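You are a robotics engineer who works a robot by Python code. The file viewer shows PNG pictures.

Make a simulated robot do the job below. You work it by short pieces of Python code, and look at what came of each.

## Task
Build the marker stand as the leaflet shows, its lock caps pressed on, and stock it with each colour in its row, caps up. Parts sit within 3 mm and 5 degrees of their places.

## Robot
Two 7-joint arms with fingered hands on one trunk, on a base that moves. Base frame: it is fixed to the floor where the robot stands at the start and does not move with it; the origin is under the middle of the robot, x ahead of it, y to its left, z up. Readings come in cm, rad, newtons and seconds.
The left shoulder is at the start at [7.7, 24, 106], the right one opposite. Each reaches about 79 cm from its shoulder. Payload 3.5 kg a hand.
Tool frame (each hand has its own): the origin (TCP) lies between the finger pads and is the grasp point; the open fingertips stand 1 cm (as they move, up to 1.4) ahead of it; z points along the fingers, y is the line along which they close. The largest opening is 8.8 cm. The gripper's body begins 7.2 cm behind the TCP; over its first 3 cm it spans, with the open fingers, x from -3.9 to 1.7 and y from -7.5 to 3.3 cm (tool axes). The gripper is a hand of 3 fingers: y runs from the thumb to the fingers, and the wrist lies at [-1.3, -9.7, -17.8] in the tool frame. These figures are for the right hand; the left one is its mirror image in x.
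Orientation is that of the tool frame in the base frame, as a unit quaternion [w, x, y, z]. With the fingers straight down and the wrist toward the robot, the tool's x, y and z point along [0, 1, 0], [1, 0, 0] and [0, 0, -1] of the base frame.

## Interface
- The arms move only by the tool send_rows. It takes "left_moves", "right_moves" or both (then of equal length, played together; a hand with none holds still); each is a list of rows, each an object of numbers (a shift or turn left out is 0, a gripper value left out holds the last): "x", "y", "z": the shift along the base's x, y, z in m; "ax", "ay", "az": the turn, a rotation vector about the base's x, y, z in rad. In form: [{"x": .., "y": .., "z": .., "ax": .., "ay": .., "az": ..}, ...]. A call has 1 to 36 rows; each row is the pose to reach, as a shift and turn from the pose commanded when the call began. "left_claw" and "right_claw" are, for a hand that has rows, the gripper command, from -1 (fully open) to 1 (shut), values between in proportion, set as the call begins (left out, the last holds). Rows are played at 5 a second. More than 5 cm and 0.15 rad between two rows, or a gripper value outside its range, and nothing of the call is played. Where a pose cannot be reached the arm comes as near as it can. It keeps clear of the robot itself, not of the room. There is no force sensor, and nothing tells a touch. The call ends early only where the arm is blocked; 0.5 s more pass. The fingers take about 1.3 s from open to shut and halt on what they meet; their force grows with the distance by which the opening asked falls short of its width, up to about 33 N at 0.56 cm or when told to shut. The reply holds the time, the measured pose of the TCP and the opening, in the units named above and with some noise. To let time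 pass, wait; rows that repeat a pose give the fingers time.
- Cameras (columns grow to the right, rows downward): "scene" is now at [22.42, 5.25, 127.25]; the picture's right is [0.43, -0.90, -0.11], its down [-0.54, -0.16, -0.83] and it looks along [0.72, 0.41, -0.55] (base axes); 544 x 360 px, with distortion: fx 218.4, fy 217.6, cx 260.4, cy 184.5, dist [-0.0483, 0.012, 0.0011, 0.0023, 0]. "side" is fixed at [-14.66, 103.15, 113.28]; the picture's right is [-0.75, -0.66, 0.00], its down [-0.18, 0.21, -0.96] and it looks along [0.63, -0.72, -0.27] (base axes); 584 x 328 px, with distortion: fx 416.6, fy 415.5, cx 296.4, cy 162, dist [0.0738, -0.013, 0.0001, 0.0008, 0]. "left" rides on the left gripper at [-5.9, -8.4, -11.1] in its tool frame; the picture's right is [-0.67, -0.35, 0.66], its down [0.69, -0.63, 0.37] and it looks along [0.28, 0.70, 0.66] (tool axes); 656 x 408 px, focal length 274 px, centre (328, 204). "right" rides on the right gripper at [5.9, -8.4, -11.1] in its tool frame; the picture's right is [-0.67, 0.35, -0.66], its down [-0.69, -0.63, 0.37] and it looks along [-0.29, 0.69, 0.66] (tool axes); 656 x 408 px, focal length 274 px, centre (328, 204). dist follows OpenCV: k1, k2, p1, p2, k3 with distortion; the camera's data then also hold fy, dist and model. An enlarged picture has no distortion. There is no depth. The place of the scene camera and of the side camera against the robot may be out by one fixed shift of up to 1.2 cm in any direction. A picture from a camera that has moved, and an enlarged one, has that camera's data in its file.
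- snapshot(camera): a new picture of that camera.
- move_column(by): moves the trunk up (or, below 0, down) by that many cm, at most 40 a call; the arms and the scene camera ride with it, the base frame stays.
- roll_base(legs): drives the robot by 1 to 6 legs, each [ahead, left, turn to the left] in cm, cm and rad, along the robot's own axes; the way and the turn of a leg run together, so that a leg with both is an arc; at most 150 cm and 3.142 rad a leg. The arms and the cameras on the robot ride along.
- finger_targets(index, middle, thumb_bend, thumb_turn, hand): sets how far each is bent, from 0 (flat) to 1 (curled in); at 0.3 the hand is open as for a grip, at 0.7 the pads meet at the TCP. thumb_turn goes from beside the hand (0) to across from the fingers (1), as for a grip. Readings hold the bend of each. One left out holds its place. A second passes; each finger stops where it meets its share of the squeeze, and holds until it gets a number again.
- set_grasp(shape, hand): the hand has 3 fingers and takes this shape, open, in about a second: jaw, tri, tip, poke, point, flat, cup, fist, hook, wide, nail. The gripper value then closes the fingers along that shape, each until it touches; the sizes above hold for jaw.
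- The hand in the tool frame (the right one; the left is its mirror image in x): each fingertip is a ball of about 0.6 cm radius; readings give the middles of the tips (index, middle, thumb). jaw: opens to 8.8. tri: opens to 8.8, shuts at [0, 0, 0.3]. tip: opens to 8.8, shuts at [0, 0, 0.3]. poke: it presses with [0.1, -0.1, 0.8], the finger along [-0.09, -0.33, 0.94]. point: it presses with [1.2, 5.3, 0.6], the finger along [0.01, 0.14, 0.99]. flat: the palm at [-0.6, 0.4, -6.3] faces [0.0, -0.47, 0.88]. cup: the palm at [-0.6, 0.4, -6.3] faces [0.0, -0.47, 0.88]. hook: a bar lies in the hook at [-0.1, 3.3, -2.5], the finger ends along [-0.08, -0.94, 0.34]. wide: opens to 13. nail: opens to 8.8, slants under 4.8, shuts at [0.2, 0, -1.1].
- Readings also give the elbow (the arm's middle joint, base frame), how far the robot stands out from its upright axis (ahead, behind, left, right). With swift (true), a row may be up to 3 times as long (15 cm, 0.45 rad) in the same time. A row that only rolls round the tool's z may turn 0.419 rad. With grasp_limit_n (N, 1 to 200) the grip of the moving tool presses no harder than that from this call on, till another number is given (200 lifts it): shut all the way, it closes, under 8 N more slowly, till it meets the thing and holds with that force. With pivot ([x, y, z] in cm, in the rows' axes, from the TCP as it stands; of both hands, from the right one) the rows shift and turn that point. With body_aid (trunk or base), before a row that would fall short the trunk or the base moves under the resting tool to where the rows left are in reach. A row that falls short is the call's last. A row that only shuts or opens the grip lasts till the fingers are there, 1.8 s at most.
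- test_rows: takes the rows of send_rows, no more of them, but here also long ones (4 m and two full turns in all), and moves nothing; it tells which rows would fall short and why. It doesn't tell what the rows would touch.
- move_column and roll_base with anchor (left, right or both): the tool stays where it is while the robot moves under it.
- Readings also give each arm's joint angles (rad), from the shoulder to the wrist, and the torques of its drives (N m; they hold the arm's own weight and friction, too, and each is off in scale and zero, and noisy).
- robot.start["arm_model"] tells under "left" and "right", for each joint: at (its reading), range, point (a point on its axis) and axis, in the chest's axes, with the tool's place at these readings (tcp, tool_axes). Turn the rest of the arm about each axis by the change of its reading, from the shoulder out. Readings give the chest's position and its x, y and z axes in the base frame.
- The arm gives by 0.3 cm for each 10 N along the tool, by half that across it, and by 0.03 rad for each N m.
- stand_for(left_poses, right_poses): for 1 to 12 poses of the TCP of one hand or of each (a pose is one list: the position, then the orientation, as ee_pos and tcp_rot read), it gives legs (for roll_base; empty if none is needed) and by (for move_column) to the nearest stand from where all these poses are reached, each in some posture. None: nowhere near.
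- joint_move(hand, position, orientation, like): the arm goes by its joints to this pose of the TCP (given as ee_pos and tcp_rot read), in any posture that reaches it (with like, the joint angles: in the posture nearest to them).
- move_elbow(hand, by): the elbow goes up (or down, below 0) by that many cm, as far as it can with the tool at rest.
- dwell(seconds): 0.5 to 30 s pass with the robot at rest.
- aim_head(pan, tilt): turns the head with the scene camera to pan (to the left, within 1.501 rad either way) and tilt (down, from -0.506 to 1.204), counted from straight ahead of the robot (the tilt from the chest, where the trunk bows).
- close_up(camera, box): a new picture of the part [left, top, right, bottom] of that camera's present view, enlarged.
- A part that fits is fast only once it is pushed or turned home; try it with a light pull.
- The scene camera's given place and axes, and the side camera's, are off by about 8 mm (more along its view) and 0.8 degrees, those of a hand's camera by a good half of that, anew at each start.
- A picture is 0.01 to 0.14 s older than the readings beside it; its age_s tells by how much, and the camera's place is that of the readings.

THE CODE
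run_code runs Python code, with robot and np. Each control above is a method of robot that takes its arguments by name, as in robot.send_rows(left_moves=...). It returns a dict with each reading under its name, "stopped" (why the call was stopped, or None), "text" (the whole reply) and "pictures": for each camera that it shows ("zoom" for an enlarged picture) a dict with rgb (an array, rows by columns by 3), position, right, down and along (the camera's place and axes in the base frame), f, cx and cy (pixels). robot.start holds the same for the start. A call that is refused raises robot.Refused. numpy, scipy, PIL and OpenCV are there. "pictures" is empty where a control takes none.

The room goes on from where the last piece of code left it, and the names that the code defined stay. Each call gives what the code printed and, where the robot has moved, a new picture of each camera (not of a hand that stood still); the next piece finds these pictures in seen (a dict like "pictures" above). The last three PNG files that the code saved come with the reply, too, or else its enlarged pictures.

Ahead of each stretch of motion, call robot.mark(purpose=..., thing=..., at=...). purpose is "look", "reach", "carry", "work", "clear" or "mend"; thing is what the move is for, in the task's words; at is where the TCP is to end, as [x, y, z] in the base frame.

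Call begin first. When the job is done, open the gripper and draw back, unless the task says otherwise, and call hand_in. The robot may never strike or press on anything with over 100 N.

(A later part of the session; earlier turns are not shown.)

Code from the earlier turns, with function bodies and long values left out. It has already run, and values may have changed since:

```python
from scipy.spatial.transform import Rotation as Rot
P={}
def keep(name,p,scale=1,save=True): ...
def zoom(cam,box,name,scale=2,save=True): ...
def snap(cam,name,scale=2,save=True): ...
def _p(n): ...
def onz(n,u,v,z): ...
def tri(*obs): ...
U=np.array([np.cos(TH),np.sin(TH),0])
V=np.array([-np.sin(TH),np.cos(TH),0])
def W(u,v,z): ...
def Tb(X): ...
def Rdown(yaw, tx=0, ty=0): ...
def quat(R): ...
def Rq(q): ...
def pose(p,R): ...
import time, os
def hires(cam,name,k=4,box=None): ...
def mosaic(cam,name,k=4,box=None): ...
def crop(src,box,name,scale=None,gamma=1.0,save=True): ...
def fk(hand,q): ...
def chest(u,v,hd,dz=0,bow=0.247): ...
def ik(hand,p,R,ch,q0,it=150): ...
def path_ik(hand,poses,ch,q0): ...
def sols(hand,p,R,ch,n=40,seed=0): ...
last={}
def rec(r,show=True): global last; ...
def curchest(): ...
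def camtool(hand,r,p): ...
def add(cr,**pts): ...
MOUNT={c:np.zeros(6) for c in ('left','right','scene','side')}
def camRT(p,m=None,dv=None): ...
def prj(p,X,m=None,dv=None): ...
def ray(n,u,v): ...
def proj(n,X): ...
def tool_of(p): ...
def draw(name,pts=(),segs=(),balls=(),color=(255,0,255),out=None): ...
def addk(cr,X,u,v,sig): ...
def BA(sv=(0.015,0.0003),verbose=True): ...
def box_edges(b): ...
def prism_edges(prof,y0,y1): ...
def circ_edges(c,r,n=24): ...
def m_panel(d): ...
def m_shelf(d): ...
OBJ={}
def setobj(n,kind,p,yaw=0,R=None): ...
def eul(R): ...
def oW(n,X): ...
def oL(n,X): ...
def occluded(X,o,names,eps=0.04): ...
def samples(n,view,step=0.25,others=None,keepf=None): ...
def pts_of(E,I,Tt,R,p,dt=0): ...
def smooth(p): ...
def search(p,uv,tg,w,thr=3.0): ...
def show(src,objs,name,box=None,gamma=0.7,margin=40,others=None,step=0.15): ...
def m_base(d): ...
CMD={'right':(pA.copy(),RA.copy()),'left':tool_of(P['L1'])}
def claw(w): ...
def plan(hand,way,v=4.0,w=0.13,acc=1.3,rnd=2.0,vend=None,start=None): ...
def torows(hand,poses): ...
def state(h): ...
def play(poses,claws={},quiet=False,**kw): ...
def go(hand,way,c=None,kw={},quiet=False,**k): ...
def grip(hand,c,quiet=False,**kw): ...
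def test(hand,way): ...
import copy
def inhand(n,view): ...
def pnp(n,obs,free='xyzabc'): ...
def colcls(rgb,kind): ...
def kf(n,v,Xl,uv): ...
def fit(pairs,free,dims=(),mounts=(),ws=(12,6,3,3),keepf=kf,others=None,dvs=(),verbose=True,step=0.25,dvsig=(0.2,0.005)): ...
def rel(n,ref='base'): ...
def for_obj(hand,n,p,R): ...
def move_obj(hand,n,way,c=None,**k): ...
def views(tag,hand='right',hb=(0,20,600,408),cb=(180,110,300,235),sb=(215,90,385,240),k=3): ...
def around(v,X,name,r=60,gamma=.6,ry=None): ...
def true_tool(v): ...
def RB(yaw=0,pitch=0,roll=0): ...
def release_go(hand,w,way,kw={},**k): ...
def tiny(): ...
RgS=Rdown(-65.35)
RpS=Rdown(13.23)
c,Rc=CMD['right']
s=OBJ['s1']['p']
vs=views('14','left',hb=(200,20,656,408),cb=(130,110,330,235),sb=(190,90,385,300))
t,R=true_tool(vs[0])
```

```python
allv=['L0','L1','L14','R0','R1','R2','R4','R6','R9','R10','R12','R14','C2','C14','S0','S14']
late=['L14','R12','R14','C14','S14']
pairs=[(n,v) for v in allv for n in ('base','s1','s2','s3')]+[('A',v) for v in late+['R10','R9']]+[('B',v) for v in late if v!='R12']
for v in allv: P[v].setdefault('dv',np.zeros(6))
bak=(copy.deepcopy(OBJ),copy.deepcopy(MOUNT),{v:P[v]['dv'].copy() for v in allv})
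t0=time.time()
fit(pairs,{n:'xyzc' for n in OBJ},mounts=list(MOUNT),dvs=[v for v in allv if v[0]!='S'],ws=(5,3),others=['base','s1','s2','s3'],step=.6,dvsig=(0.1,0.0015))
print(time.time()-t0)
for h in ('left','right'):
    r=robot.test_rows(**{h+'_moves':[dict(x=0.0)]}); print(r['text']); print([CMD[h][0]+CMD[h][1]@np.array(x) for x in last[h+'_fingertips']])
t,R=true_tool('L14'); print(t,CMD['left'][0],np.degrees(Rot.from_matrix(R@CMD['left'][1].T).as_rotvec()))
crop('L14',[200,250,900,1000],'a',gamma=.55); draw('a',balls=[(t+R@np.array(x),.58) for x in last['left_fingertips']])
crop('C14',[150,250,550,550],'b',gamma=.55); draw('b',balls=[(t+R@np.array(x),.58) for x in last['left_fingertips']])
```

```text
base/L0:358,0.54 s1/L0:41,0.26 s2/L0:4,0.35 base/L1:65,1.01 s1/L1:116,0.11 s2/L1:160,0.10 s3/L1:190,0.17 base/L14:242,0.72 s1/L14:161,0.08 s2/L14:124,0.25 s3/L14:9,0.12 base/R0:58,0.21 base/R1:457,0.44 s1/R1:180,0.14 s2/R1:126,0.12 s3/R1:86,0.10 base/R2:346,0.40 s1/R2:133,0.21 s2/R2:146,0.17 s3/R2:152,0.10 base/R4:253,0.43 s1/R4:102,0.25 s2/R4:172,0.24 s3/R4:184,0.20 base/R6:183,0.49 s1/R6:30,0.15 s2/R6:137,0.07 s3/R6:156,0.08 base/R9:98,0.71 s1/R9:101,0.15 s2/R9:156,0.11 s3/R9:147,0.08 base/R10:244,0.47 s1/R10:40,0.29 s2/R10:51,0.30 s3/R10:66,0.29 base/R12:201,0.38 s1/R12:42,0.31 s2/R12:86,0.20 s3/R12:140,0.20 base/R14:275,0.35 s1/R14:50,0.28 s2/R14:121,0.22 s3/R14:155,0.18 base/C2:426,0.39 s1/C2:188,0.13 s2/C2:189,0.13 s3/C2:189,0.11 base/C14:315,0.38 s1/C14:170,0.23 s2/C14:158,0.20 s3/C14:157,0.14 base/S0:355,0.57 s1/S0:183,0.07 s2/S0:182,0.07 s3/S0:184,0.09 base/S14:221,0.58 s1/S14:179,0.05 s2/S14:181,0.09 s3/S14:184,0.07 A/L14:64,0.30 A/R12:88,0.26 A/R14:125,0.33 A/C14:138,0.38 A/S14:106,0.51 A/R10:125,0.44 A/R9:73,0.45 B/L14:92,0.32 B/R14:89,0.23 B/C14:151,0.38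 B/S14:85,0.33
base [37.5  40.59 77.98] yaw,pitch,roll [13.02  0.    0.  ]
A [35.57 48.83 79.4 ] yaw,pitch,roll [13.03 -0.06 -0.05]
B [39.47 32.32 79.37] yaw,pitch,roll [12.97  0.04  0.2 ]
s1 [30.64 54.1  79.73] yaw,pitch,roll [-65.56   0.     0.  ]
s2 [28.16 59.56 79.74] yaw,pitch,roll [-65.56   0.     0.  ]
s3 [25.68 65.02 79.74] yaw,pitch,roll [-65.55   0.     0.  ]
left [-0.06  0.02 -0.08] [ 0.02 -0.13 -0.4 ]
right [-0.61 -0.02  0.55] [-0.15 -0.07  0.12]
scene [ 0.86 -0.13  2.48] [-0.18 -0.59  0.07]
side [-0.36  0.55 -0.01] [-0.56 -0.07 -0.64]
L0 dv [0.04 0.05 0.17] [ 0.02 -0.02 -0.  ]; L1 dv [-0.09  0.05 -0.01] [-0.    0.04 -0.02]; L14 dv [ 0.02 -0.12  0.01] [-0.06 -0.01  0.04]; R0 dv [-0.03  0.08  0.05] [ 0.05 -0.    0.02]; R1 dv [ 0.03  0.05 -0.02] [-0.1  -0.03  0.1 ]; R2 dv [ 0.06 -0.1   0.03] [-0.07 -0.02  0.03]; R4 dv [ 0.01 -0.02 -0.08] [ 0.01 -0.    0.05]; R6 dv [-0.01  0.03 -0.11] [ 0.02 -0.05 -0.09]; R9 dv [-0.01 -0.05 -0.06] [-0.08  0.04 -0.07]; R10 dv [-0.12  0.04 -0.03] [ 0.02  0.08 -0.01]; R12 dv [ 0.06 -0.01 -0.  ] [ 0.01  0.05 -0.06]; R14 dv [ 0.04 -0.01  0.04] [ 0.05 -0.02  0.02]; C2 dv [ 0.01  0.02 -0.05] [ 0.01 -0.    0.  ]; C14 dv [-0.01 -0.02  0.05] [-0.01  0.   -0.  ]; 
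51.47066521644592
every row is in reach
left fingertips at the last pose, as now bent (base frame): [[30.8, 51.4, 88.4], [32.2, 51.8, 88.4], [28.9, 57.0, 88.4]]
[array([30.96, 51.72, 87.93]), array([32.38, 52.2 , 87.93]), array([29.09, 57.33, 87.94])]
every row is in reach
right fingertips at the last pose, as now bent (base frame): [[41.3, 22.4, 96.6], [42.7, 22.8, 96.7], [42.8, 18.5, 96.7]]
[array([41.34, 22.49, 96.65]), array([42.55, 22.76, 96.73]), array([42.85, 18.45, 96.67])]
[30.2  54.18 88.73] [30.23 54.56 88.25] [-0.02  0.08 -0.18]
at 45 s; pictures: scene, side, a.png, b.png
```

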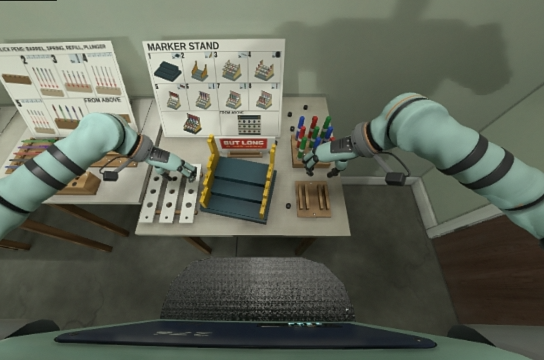

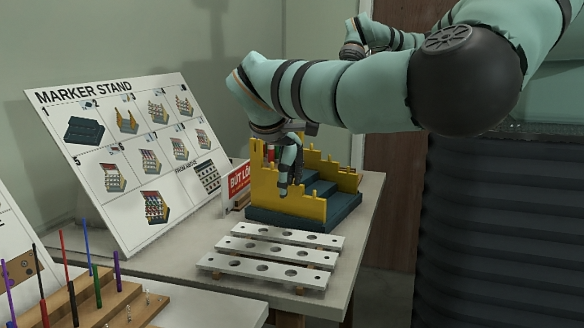

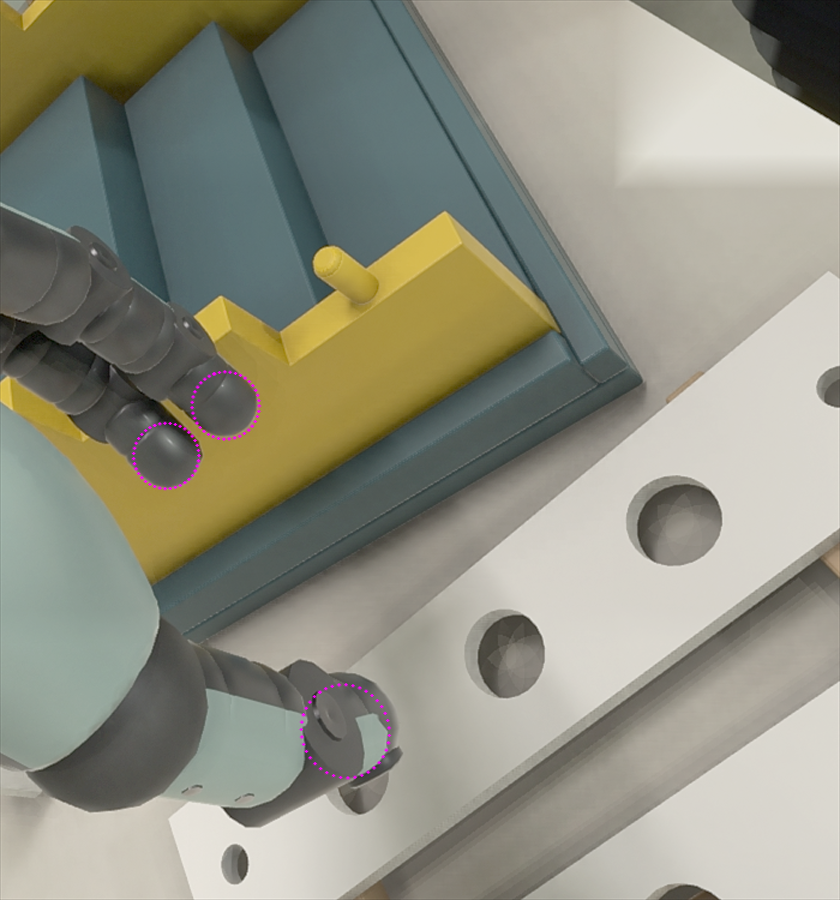

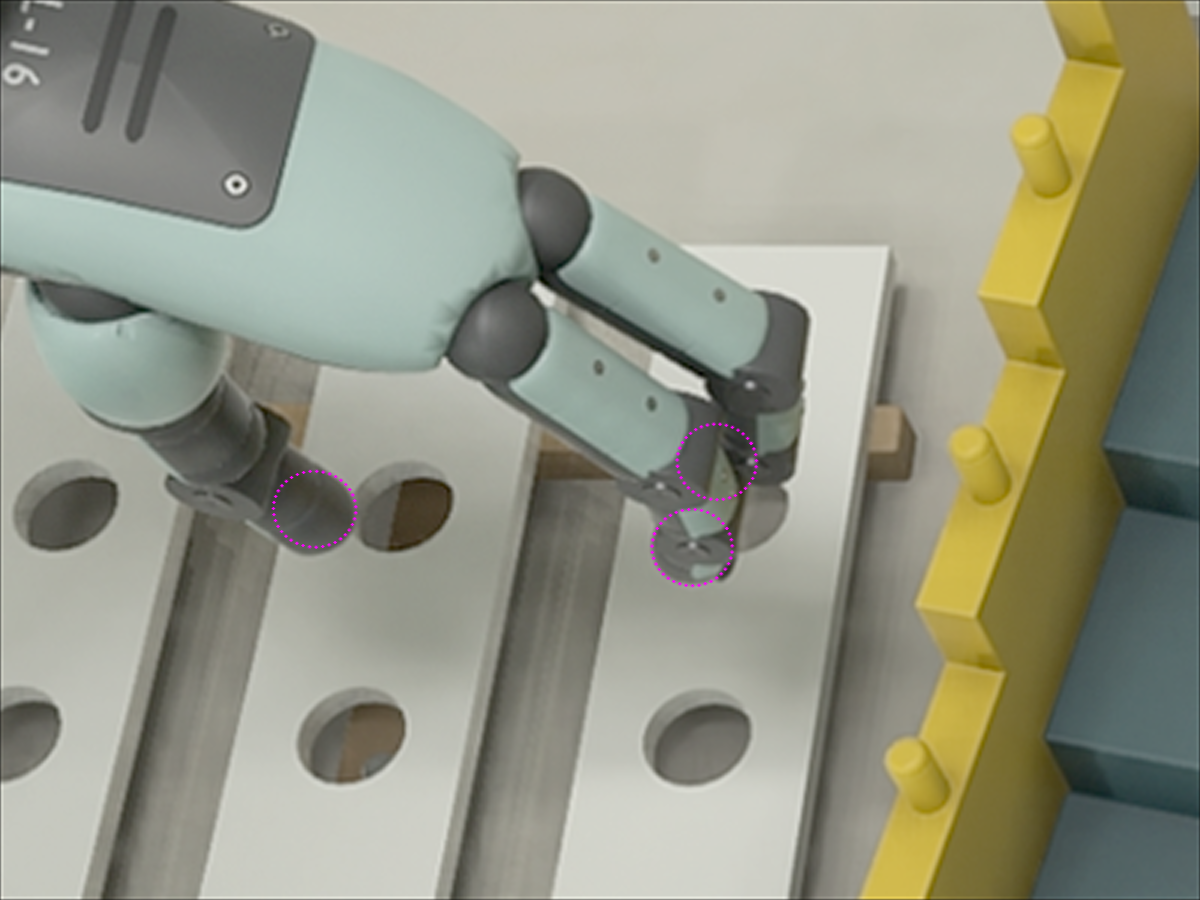

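```python
CMD['left']=(CMD['left'][0]+np.array([-0.15,-0.35,0.47]),CMD['left'][1])
for nm,a,b in [('PIP',(98,251),(660,486)),('DIP',(190,327),(692,546)),('thumbIP',(330,716),(207,497))]:
    X,e=tri(('a',*a),('b',*b)); print(nm,R.T@(X-t),e)
mosaic('right','Rh',6,[340,0,450,110]); P['Rh']['dv']=P['R14']['dv']
crop('Rh',[0,0,700,700],'c',gamma=.7)
draw('c',balls=[(t+R@np.array(x),.58) for x in last['left_fingertips']])
print(oL('base',OBJ['s1']['p']))
```

```text
PIP [-1.45  3.63 -3.24] [0.02 0.02]
DIP [-1.24  3.41 -1.06] [0.01 0.01]
thumbIP [-0.77 -3.66 -1.63] [0.03 0.03]
[-3.64 14.71  1.75]
at 45 s; pictures: c.png
```

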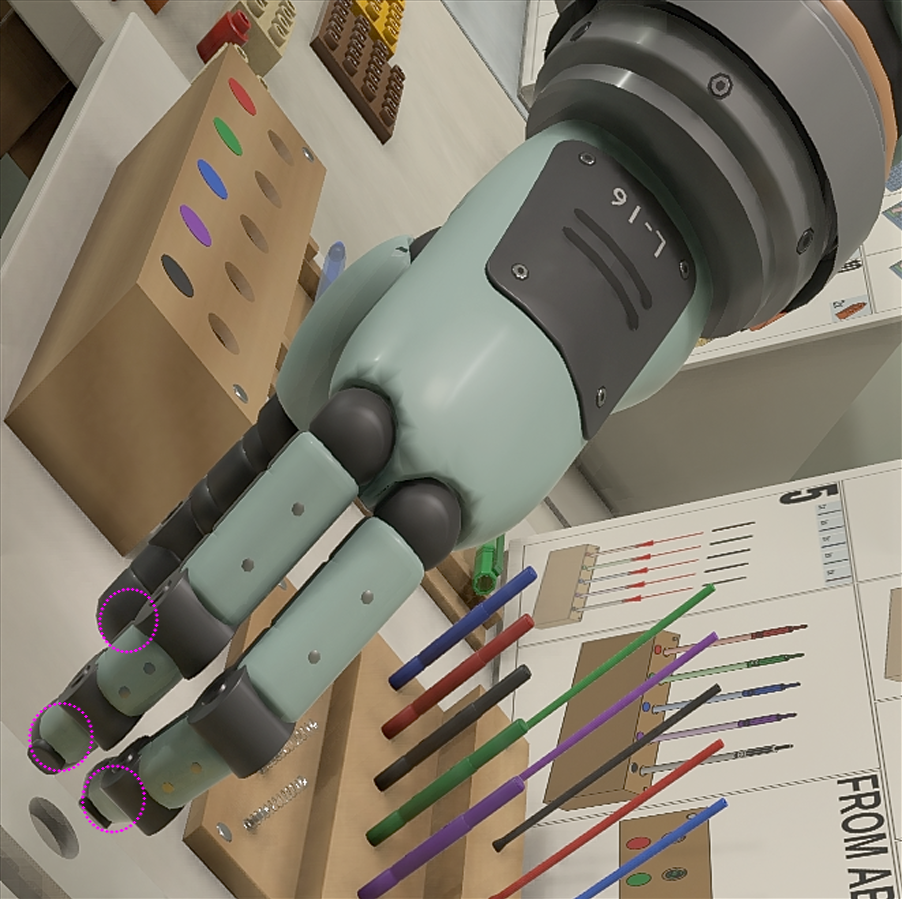

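```python
RgS=Rdown(-65.56); RpS=Rdown(13.02)
def gshelf(n): return OBJ[n]['p']-0.15*U+[0,0,-0.05]
g=gshelf('s1'); robot.mark(purpose='reach',thing='first shelf',at=g.tolist())
r=go('left',[(g+[0,0,4],RgS),(g,RgS)],v=2.5,acc=0.7)
def locate(v,objs=None,ws=(14,8,4,3),verbose=True):
    fit([(n,v) for n in (objs or OBJ)],{},dvs=[v],ws=ws,verbose=verbose,dvsig=(0.12,0.002),step=.35)
    t,R=true_tool(v); h=P[v]['cam']; 
    if verbose: print('true-cmd',t-CMD[h][0],np.degrees(Rot.from_matrix(R@CMD[h][1].T).as_rotvec()))
    return t,R
mosaic('left','L15',3,[230,60,656,408]); t,R=locate('L15')
print([oL('s1',t+R@np.array(x)) for x in last['left_fingertips']])
show('L15',['s1'],'a',box=[0,0,1300,1100])
```

```text
left t=46.3 tcp [30.57 54.1  79.7 ] cmd [30.51 54.04 79.68] rot err [-0.25  0.06  0.05] grip 4.64 tips [[-0.52, 2.89, 0.32], [0.97, 3.04, 0.32], [0.12, -2.99, 0.31]] q [ 0.38  0.76 -0.64  1.51  1.82 -1.32 -0.89] elbow [ 26.37  57.76 104.73]
base/L15:176,0.93 A/L15:54,0.17 s1/L15:182,0.14 s2/L15:131,0.18
L15 dv [ 0.01 -0.04 -0.02] [0.1  0.06 0.01]; 
true-cmd [ 0.1   0.   -0.13] [-0.06  0.15  0.03]
[array([ 2.93, -0.58, -0.5 ]), array([ 3.08,  0.91, -0.51]), array([-2.95,  0.06, -0.5 ])]
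at 46 s; pictures: scene, left, side, a.png
```

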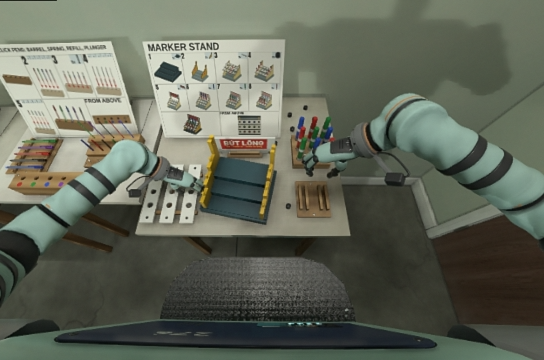

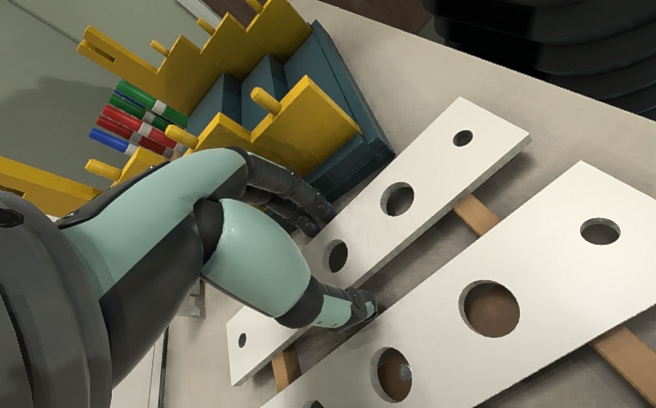

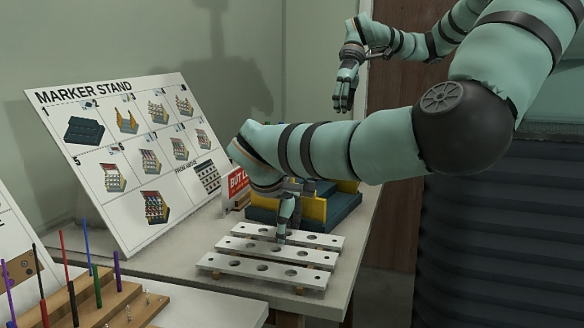

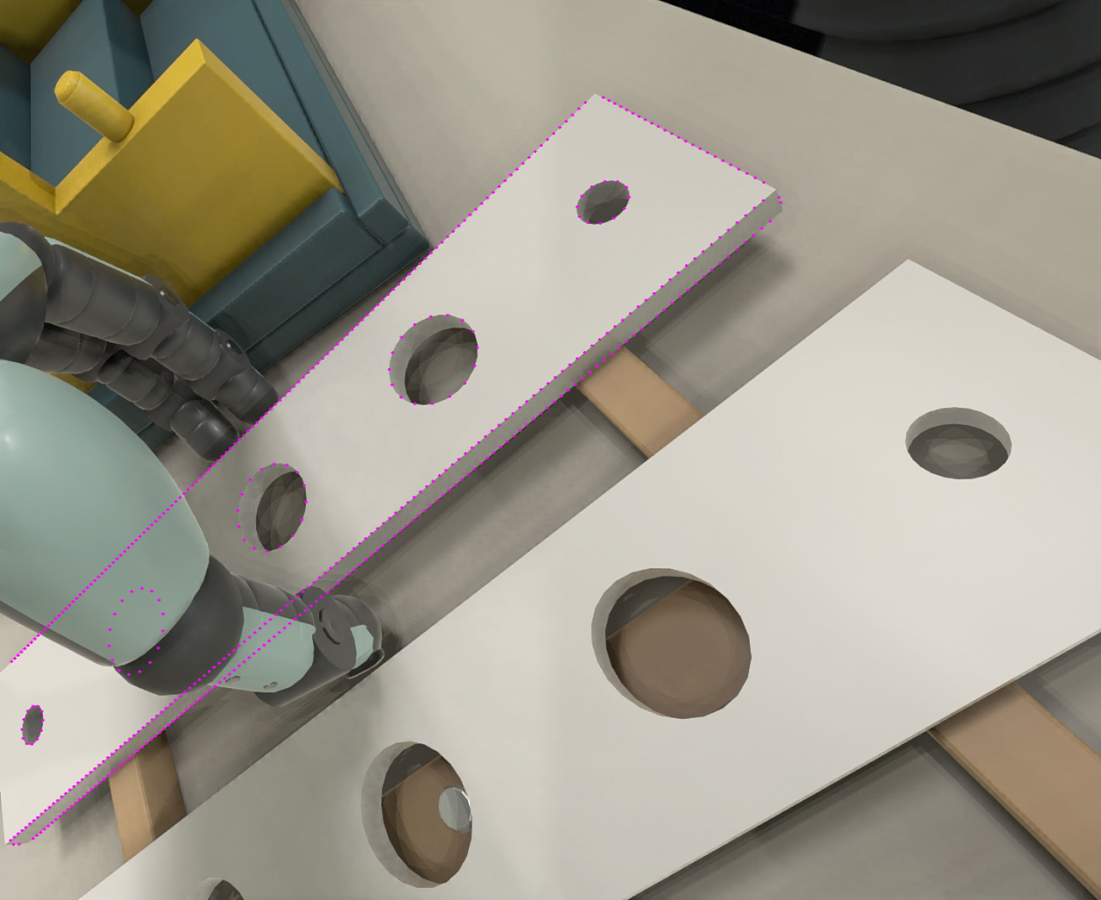

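```python
c,Rc=CMD['left']
r=play({'left':[(c+[0,0,.15],Rc)]*2},{'left':1.0},grasp_limit_n=12)
mosaic('left','L16',3,[230,60,656,408]); t,R=locate('L16',['base','A','s2'])
fit([('s1','L16')],{'s1':'xyzabc'},ws=(20,12,6,3))
print([oL('s1',t+R@np.array(x)) for x in last['left_fingertips']])
show('L16',['s1'],'a',box=[0,0,1300,1100])
```

```text
left t=47.2 tcp [30.5  54.02 80.  ] cmd [30.51 54.04 79.83] rot err [-0.14  0.09  0.05] grip 3.68 tips [[-0.5, 2.36, 0.36], [0.88, 2.42, 0.32], [-0.04, -2.63, 0.15]] q [ 0.38  0.77 -0.64  1.52  1.82 -1.32 -0.89] elbow [ 26.27  57.86 104.96]
base/L16:182,0.70 A/L16:56,0.27 s2/L16:131,0.24
L16 dv [ 0.05 -0.13  0.05] [ 0.12  0.03 -0.09]; 
true-cmd [ 0.11 -0.02 -0.1 ] [0.02 0.03 0.08]
s1/L16:214,0.07
s1 [30.63 54.15 79.75] yaw,pitch,roll [-65.17   0.74   0.07]

[array([ 2.48, -0.58, -0.34]), array([ 2.54,  0.8 , -0.31]), array([-2.51, -0.1 , -0.2 ])]
at 47 s; pictures: scene, left, side, a.png
```

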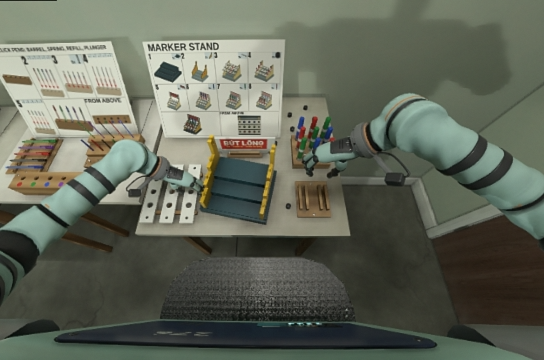

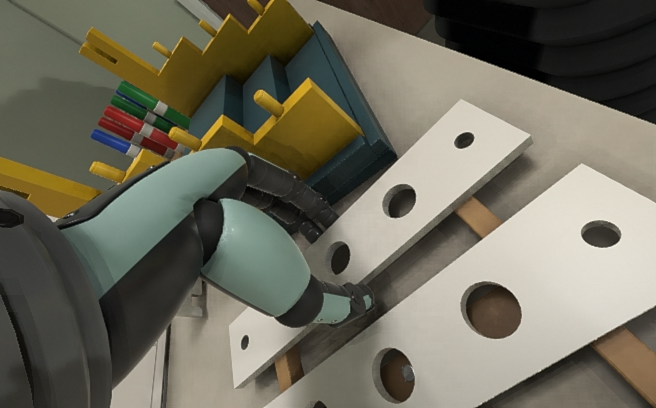

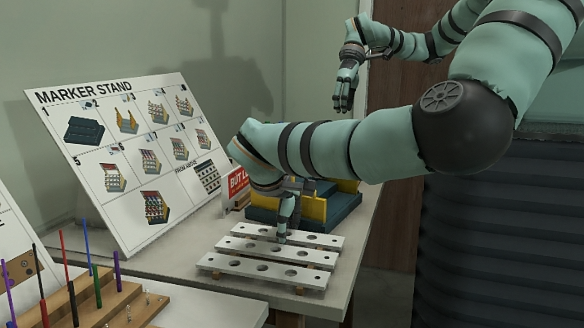

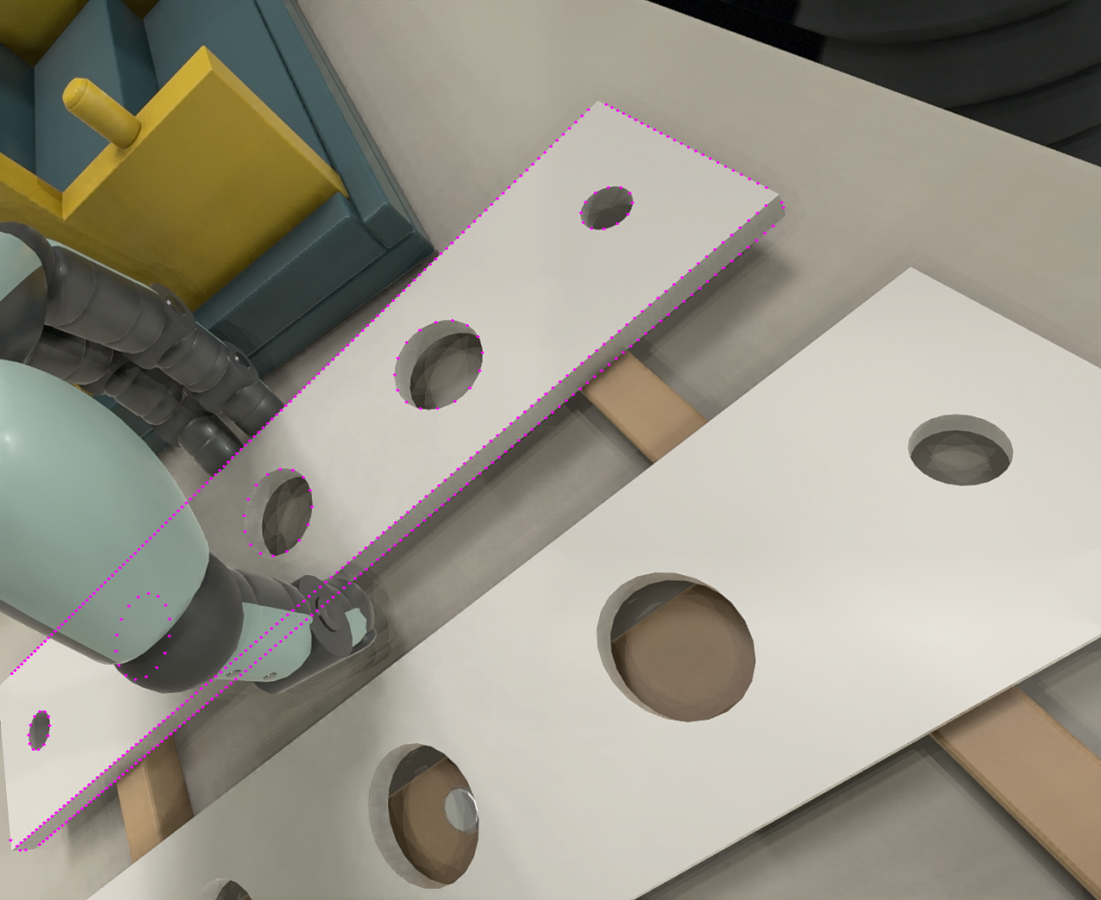

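```python
robot.mark(purpose='carry',thing='first shelf',at=oW('base',[-5.75,0,7.45]).tolist())
o=OBJ['s1']
r=move_obj('left','s1',[(o['p']+[0,0,7]+0.3*V,o['R']),(o['p']+[0,0,11.5]-1.5*V,o['R']),(oW('base',[-6.2,0,13.2]),RB()),(oW('base',[-5.75,0,9.7]),RB())],v=3,w=0.13,acc=0.8)
vs=views('17','left',hb=(200,20,656,408),cb=(130,110,330,235),sb=(190,90,385,300))
show(vs[0],['s1','A','B','base'],'a',box=[0,0,1400,1200]); show(vs[1],['s1','A','B'],'b')
```

```text
left t=51.3 tcp [31.87 39.01 87.63] cmd [31.98 39.15 87.77] rot err [ 0.32 -0.03 -0.13] grip 3.4 tips [[-0.4, 2.32, 0.33], [0.88, 2.42, 0.32], [-0.07, -2.47, 0.29]] q [ 0.18  0.4  -0.81  2.18  0.48 -1.77  1.3 ] elbow [20.39 48.59 97.55]
at 51 s; pictures: scene, left, side, a.png, b.png
```

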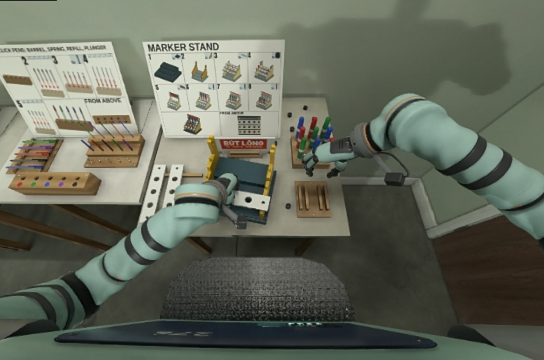

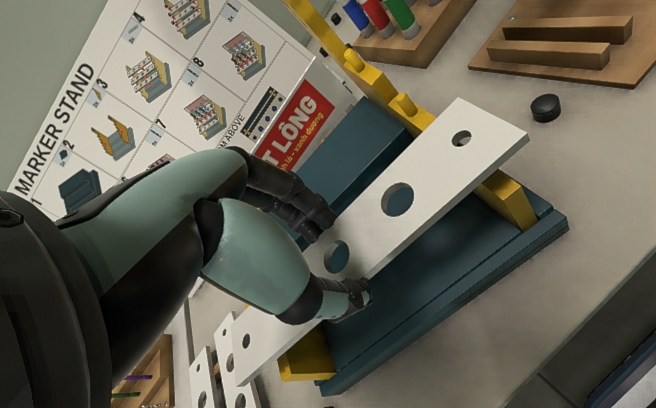

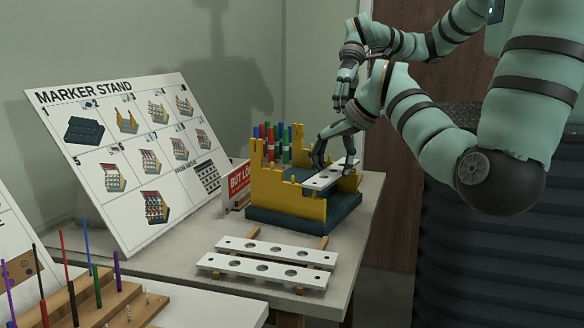

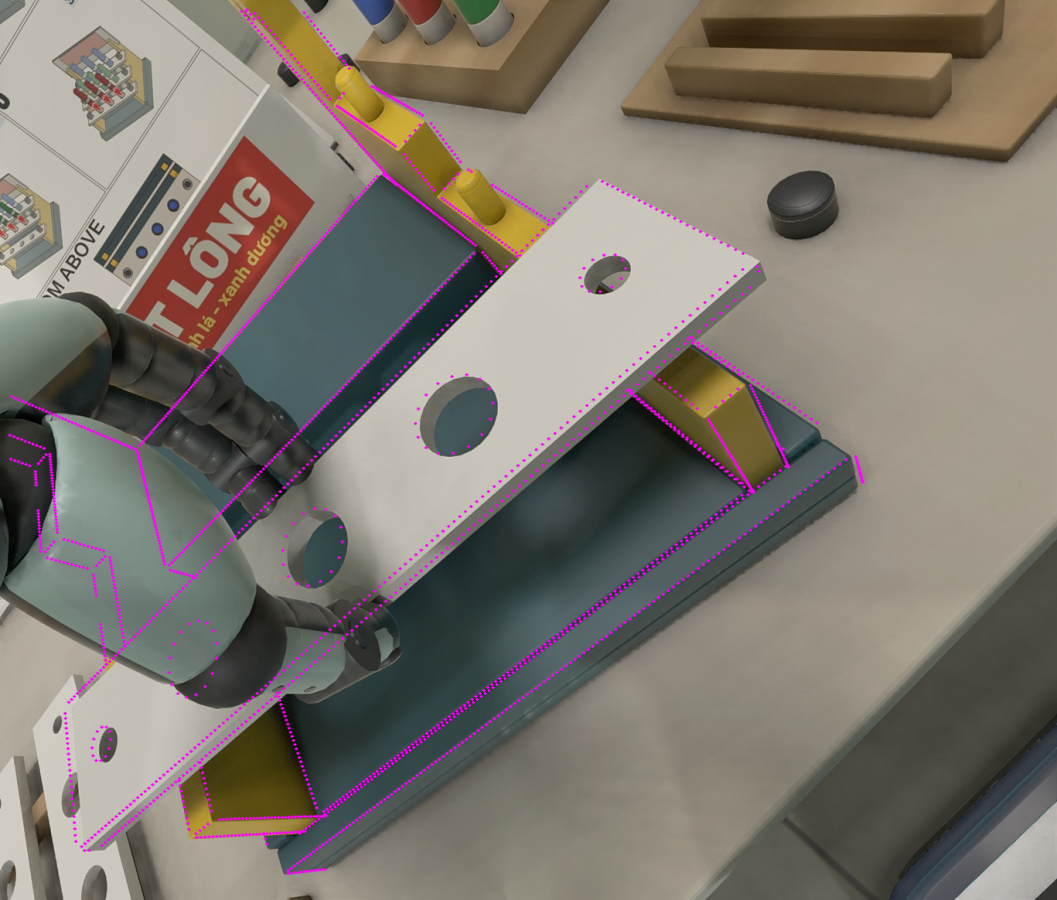

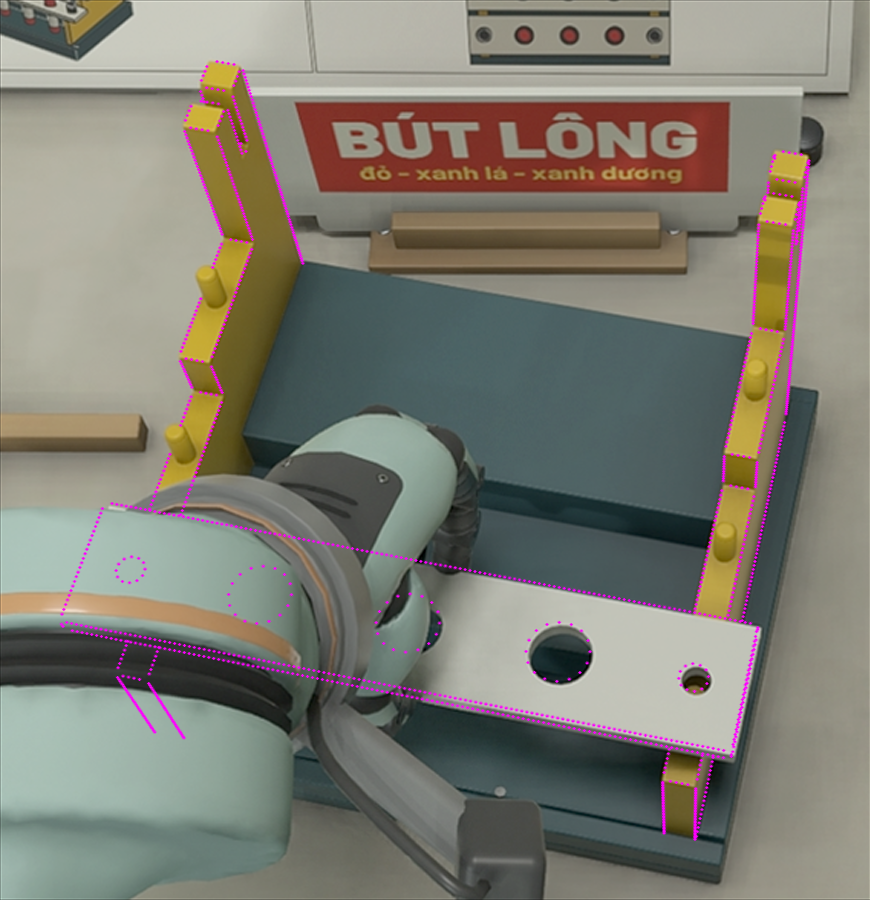

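```python
PEG=[(-5.75,0,5.4),(-1.25,0,7.4),(3.25,0,9.4)]
def measure(n,vs,free='xyzabc',ws=(14,8,4,3),extra={}):
    fit([(m,v) for m in OBJ for v in vs],{n:free,**extra},dvs=[v for v in vs if v[0]!='S'],ws=ws,dvsig=(0.12,0.002),step=.35)
    print(n,rel(n))
def holes(n,k):
    for y,pn in ((8.5,'A'),(-8.5,'B')): print(pn,'hole - peg',oL('base',oW(n,[0,y,0]))-oL('base',oW(pn,PEG[k])))
measure('s1',vs); holes('s1',0)
crop('R14',[600,300,1000,650],'a',gamma=.9)
segs=[]
for pn in 'AB':
    for g_ in PEG:
        for z,rr in ((0,.33),(1.45,.2)): segs+=[(oW(pn,a),oW(pn,b)) for a,b in circ_edges((g_[0],0,g_[2]+z),rr,12)]
draw('a',segs=segs)
show('S17',['s1'],'b'); draw('b',segs=segs,out='c')
```

```text
base/L17:245,1.05 base/C17:274,0.61 base/S17:340,0.70 A/L17:36,0.62 A/C17:141,0.47 A/S17:212,0.46 B/L17:118,0.54 B/C17:196,0.35 B/S17:158,0.51 s1/L17:181,0.25 s1/C17:149,0.47 s1/S17:212,0.41 s2/L17:80,0.37 s2/C17:157,0.18 s2/S17:262,0.09 s3/L17:31,0.23 s3/C17:243,0.15 s3/S17:262,0.07
s1 [31.87 39.19 87.69] yaw,pitch,roll [12.8  -0.07 -0.54]
L17 dv [ 0.04 -0.02  0.14] [-0.14  0.14 -0.1 ]; C17 dv [ 0.1  -0.01  0.04] [-0.01  0.09  0.03]; 
s1 (array([-5.81, -0.1 ,  9.71]), array([-0.22, -0.07, -0.54]))
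A hole - peg [ 0.01 -0.06  2.82]
B hole - peg [-0.14 -0.08  2.99]
at 51 s; pictures: a.png, b.png, c.png
```

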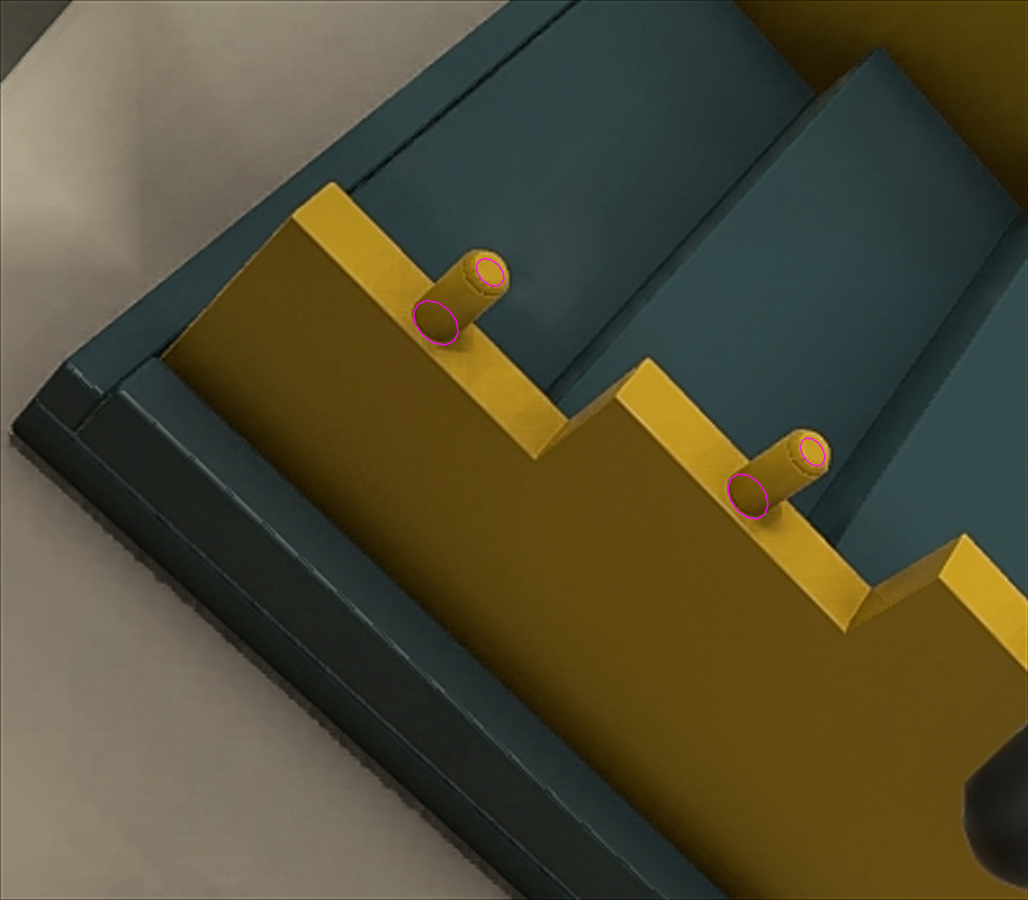

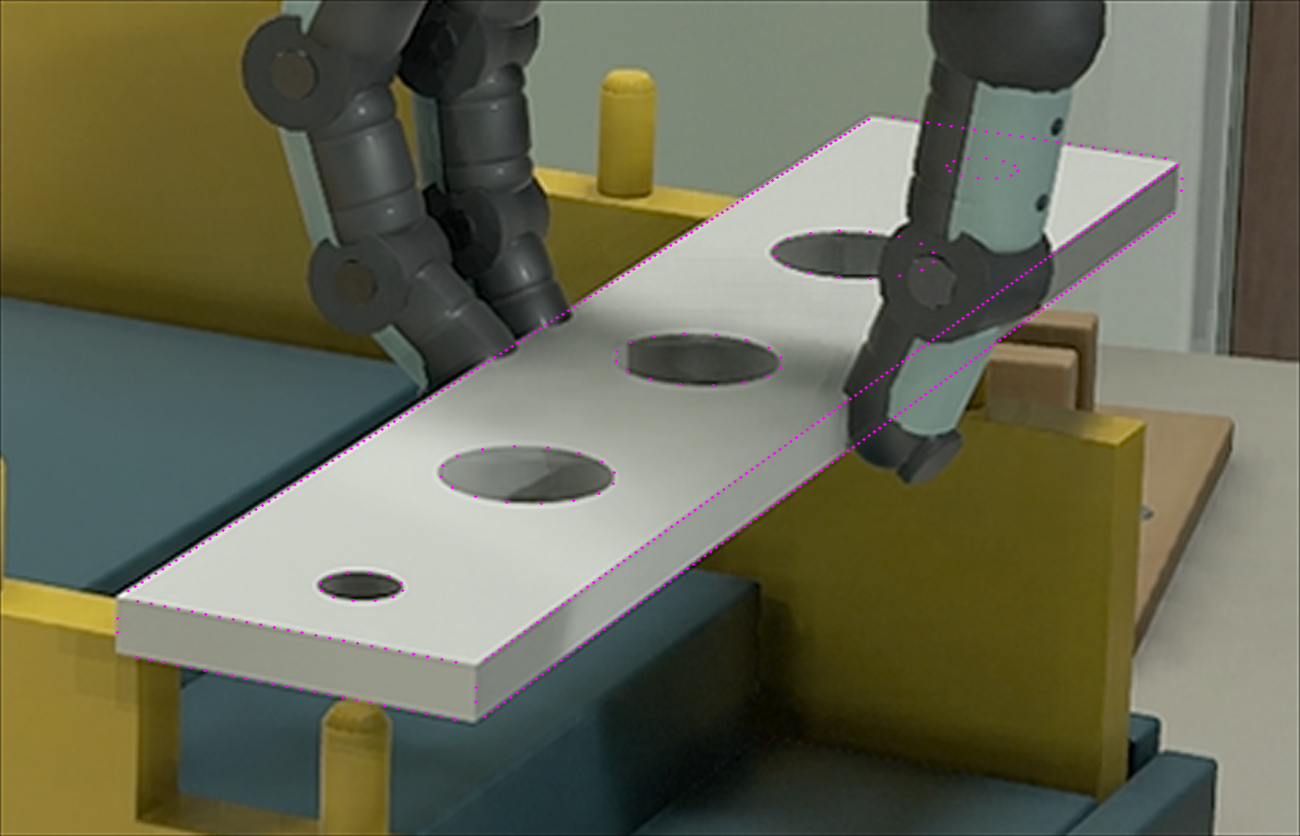

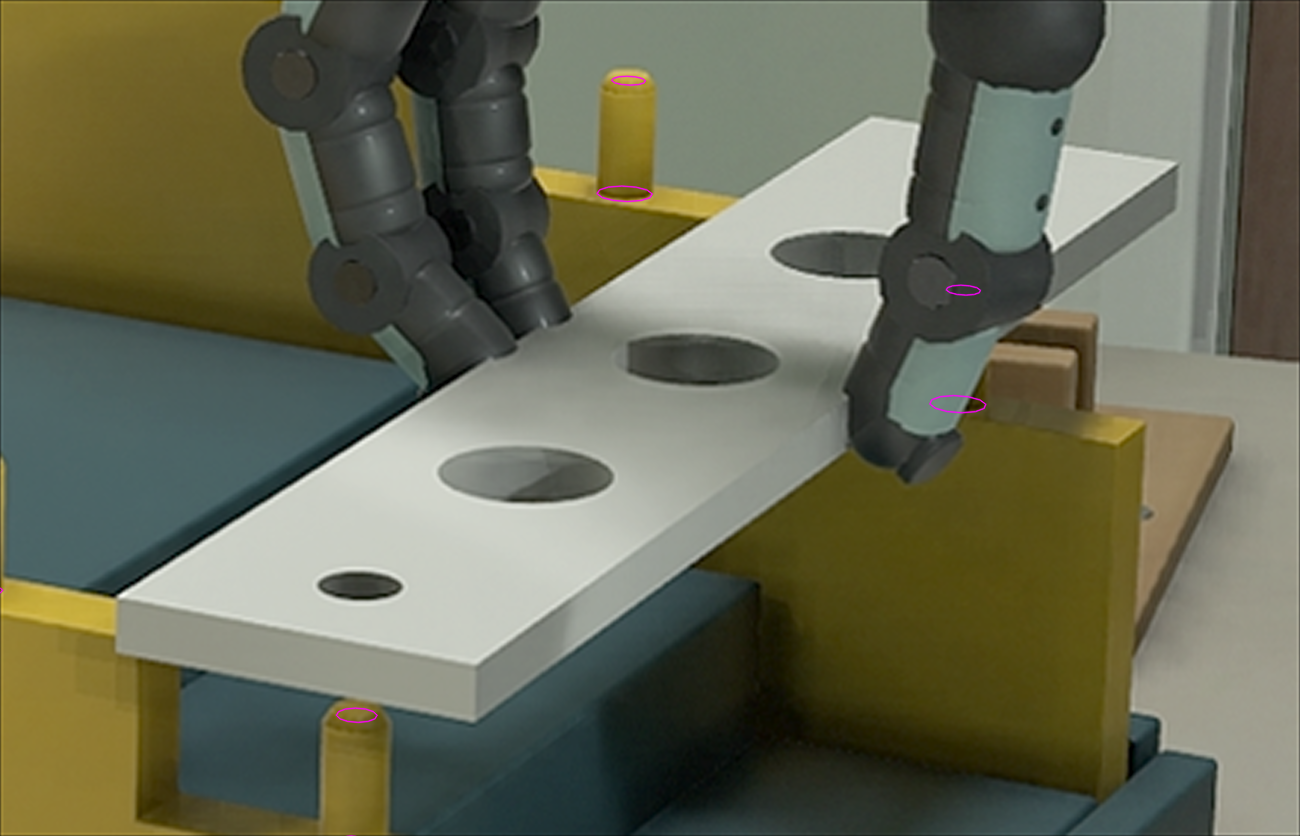

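```python
def seat(k,dz=0):
    a,b=oW('A',PEG[k]),oW('B',PEG[k]); d=a-b; yaw=np.arctan2(d[1],d[0])-np.pi/2
    return (a+b)/2+[0,0,0.6+dz],Rot.from_euler('z',yaw).as_matrix()
r=move_obj('left','s1',[seat(0,1.85),seat(0,0.0)],v=0.55,acc=0.4,rnd=0.2)
vs=views('18','left',hb=(200,20,656,408),cb=(130,110,330,235),sb=(190,90,385,300))
measure('s1',vs); holes('s1',0)
show(vs[2],['s1'],'a')
```

```text
left t=52.9 tcp [32.04 39.05 85.54] cmd [32.03 39.23 85.47] rot err [ 0.2  -0.09 -0.06] grip 3.38 tips [[-0.4, 2.32, 0.33], [0.88, 2.42, 0.32], [-0.07, -2.47, 0.29]] q [ 0.19  0.41 -0.85  2.12  0.43 -1.7   1.32] elbow [20.61 49.07 97.41]
base/L18:268,0.53 base/C18:293,0.53 base/S18:311,0.62 A/L18:44,1.31 A/C18:155,0.52 A/S18:194,0.89 B/L18:107,0.39 B/C18:202,0.24 B/S18:168,0.43 s1/L18:174,0.15 s1/C18:158,0.28 s1/S18:195,0.31 s2/L18:109,0.19 s2/C18:210,0.15 s2/S18:262,0.09 s3/C18:267,0.10 s3/S18:264,0.07
s1 [31.98 39.3  85.44] yaw,pitch,roll [13.14 -0.26  0.01]
L18 dv [ 0.03  0.03 -0.01] [-0.07 -0.01 -0.05]; C18 dv [-0.05  0.06 -0.01] [-0.04 -0.03 -0.01]; 
s1 (array([-5.68, -0.02,  7.45]), array([ 0.12, -0.26,  0.01]))
A hole - peg [0.09 0.02 0.65]
B hole - peg [ 0.04 -0.    0.66]
at 53 s; pictures: scene, left, side, a.png
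```

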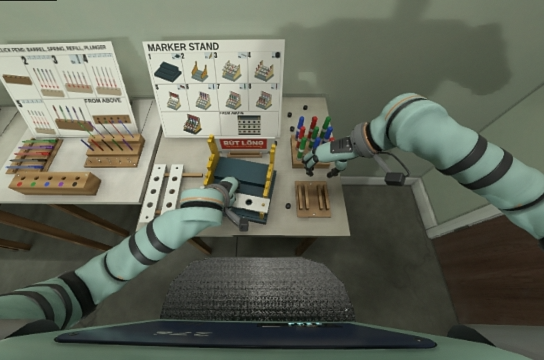

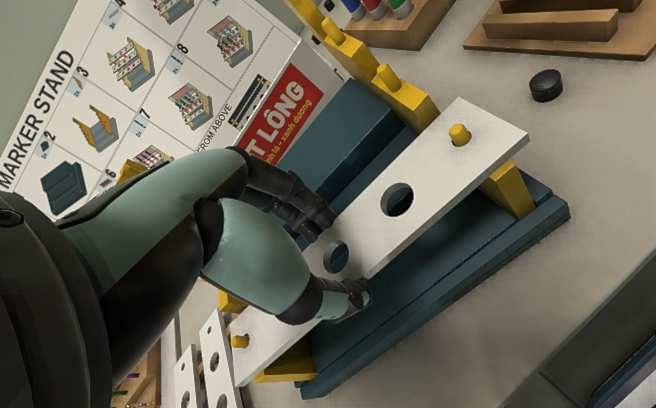

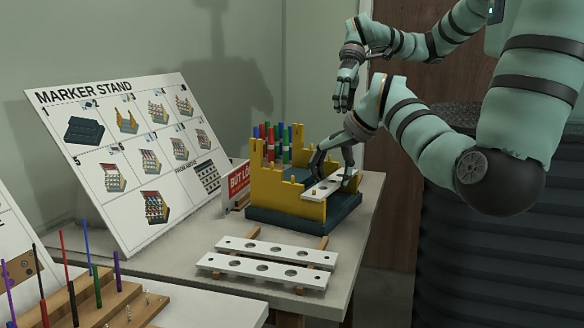

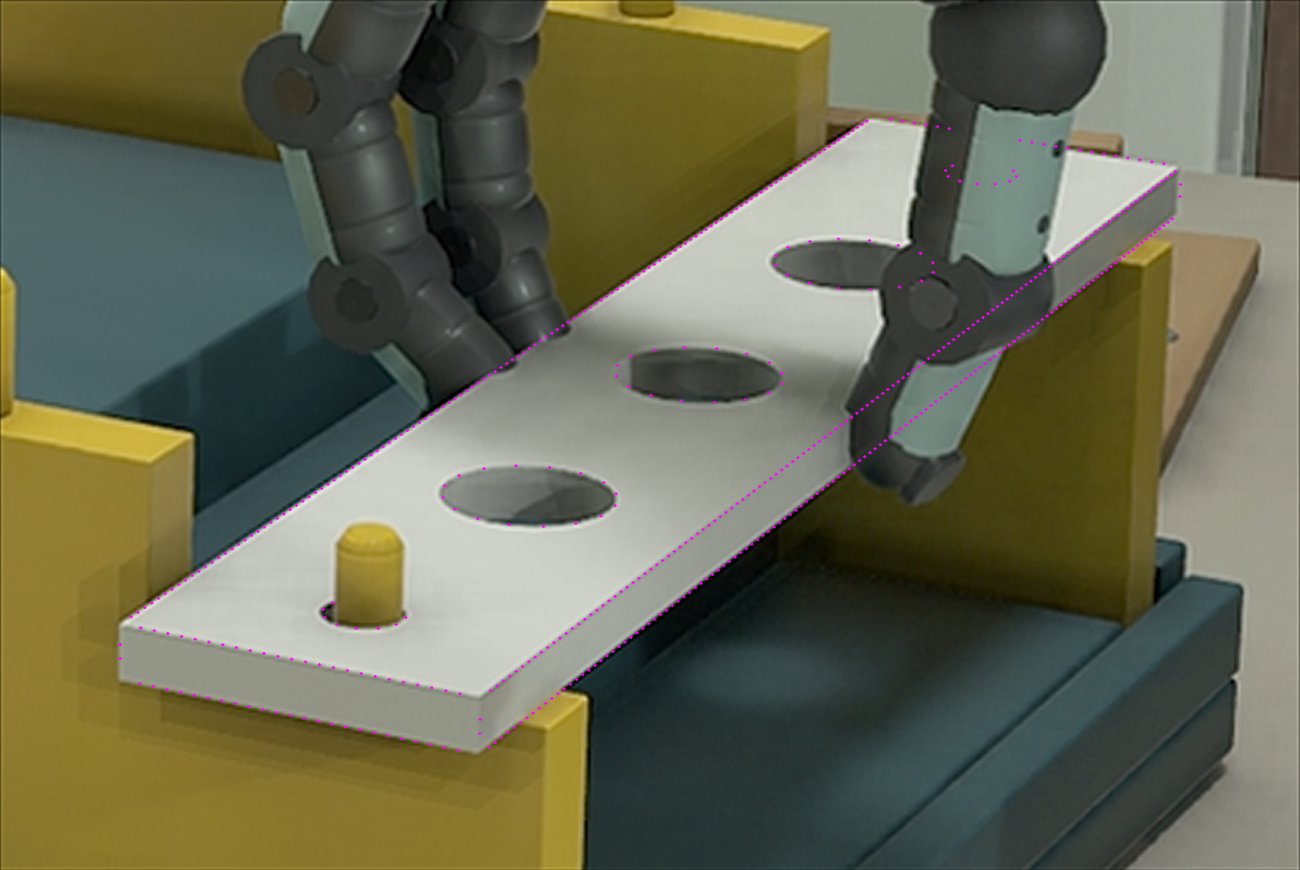

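```python
def gshelf(n): return OBJ[n]['p']-0.2*U+[0,0,0.08]
def to_shelf(n,name,prev,tag):
    c,Rc=CMD['left']; g=gshelf(n)
    robot.mark(purpose='clear',thing=prev,at=(c+[0,0,6]).tolist())
    grip('left',claw(4.8),quiet=True)
    robot.mark(purpose='reach',thing=name,at=g.tolist())
    top=oW('base',[-5,0,14.5]); top[2]=max(top[2],c[2]+5)
    go('left',[(c+[0,0,4],Rc),(top,Rc),(g+[0,0,12],RgS),(g+[0,0,5],RgS),(g,RgS)],v=4,w=0.14,acc=1.0,vend=(2,1.2))
    v='L'+tag; mosaic('left',v,3,[230,60,656,408]); t,R=locate(v)
    print([oL(n,t+R@np.array(x)) for x in last['left_fingertips']])
    show(v,[n],'a',box=[0,0,1300,1100])
to_shelf('s2','second shelf','first shelf','19')
```

```text
left t=58.3 tcp [28.12 59.41 79.67] cmd [27.98 59.48 79.82] rot err [-0.2  -0.16  0.16] grip 4.9 tips [[-0.52, 3.04, 0.43], [0.93, 3.07, 0.36], [0.08, -3.06, 0.23]] q [ 0.34  0.83 -0.56  1.44  1.94 -1.38 -1.03] elbow [ 25.05  59.71 105.73]
base/L19:74,1.24 A/L19:15,2.28 s1/L19:45,0.49 s2/L19:172,0.08 s3/L19:126,0.28
L19 dv [ 0.09 -0.19 -0.04] [ 0.15 -0.04 -0.17]; 
true-cmd [ 0.24 -0.04 -0.19] [0.02 0.01 0.09]
[array([ 3.18, -0.51, -0.55]), array([ 3.21,  0.94, -0.48]), array([-2.92,  0.08, -0.34])]
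at 58 s; pictures: scene, left, side, a.png
```

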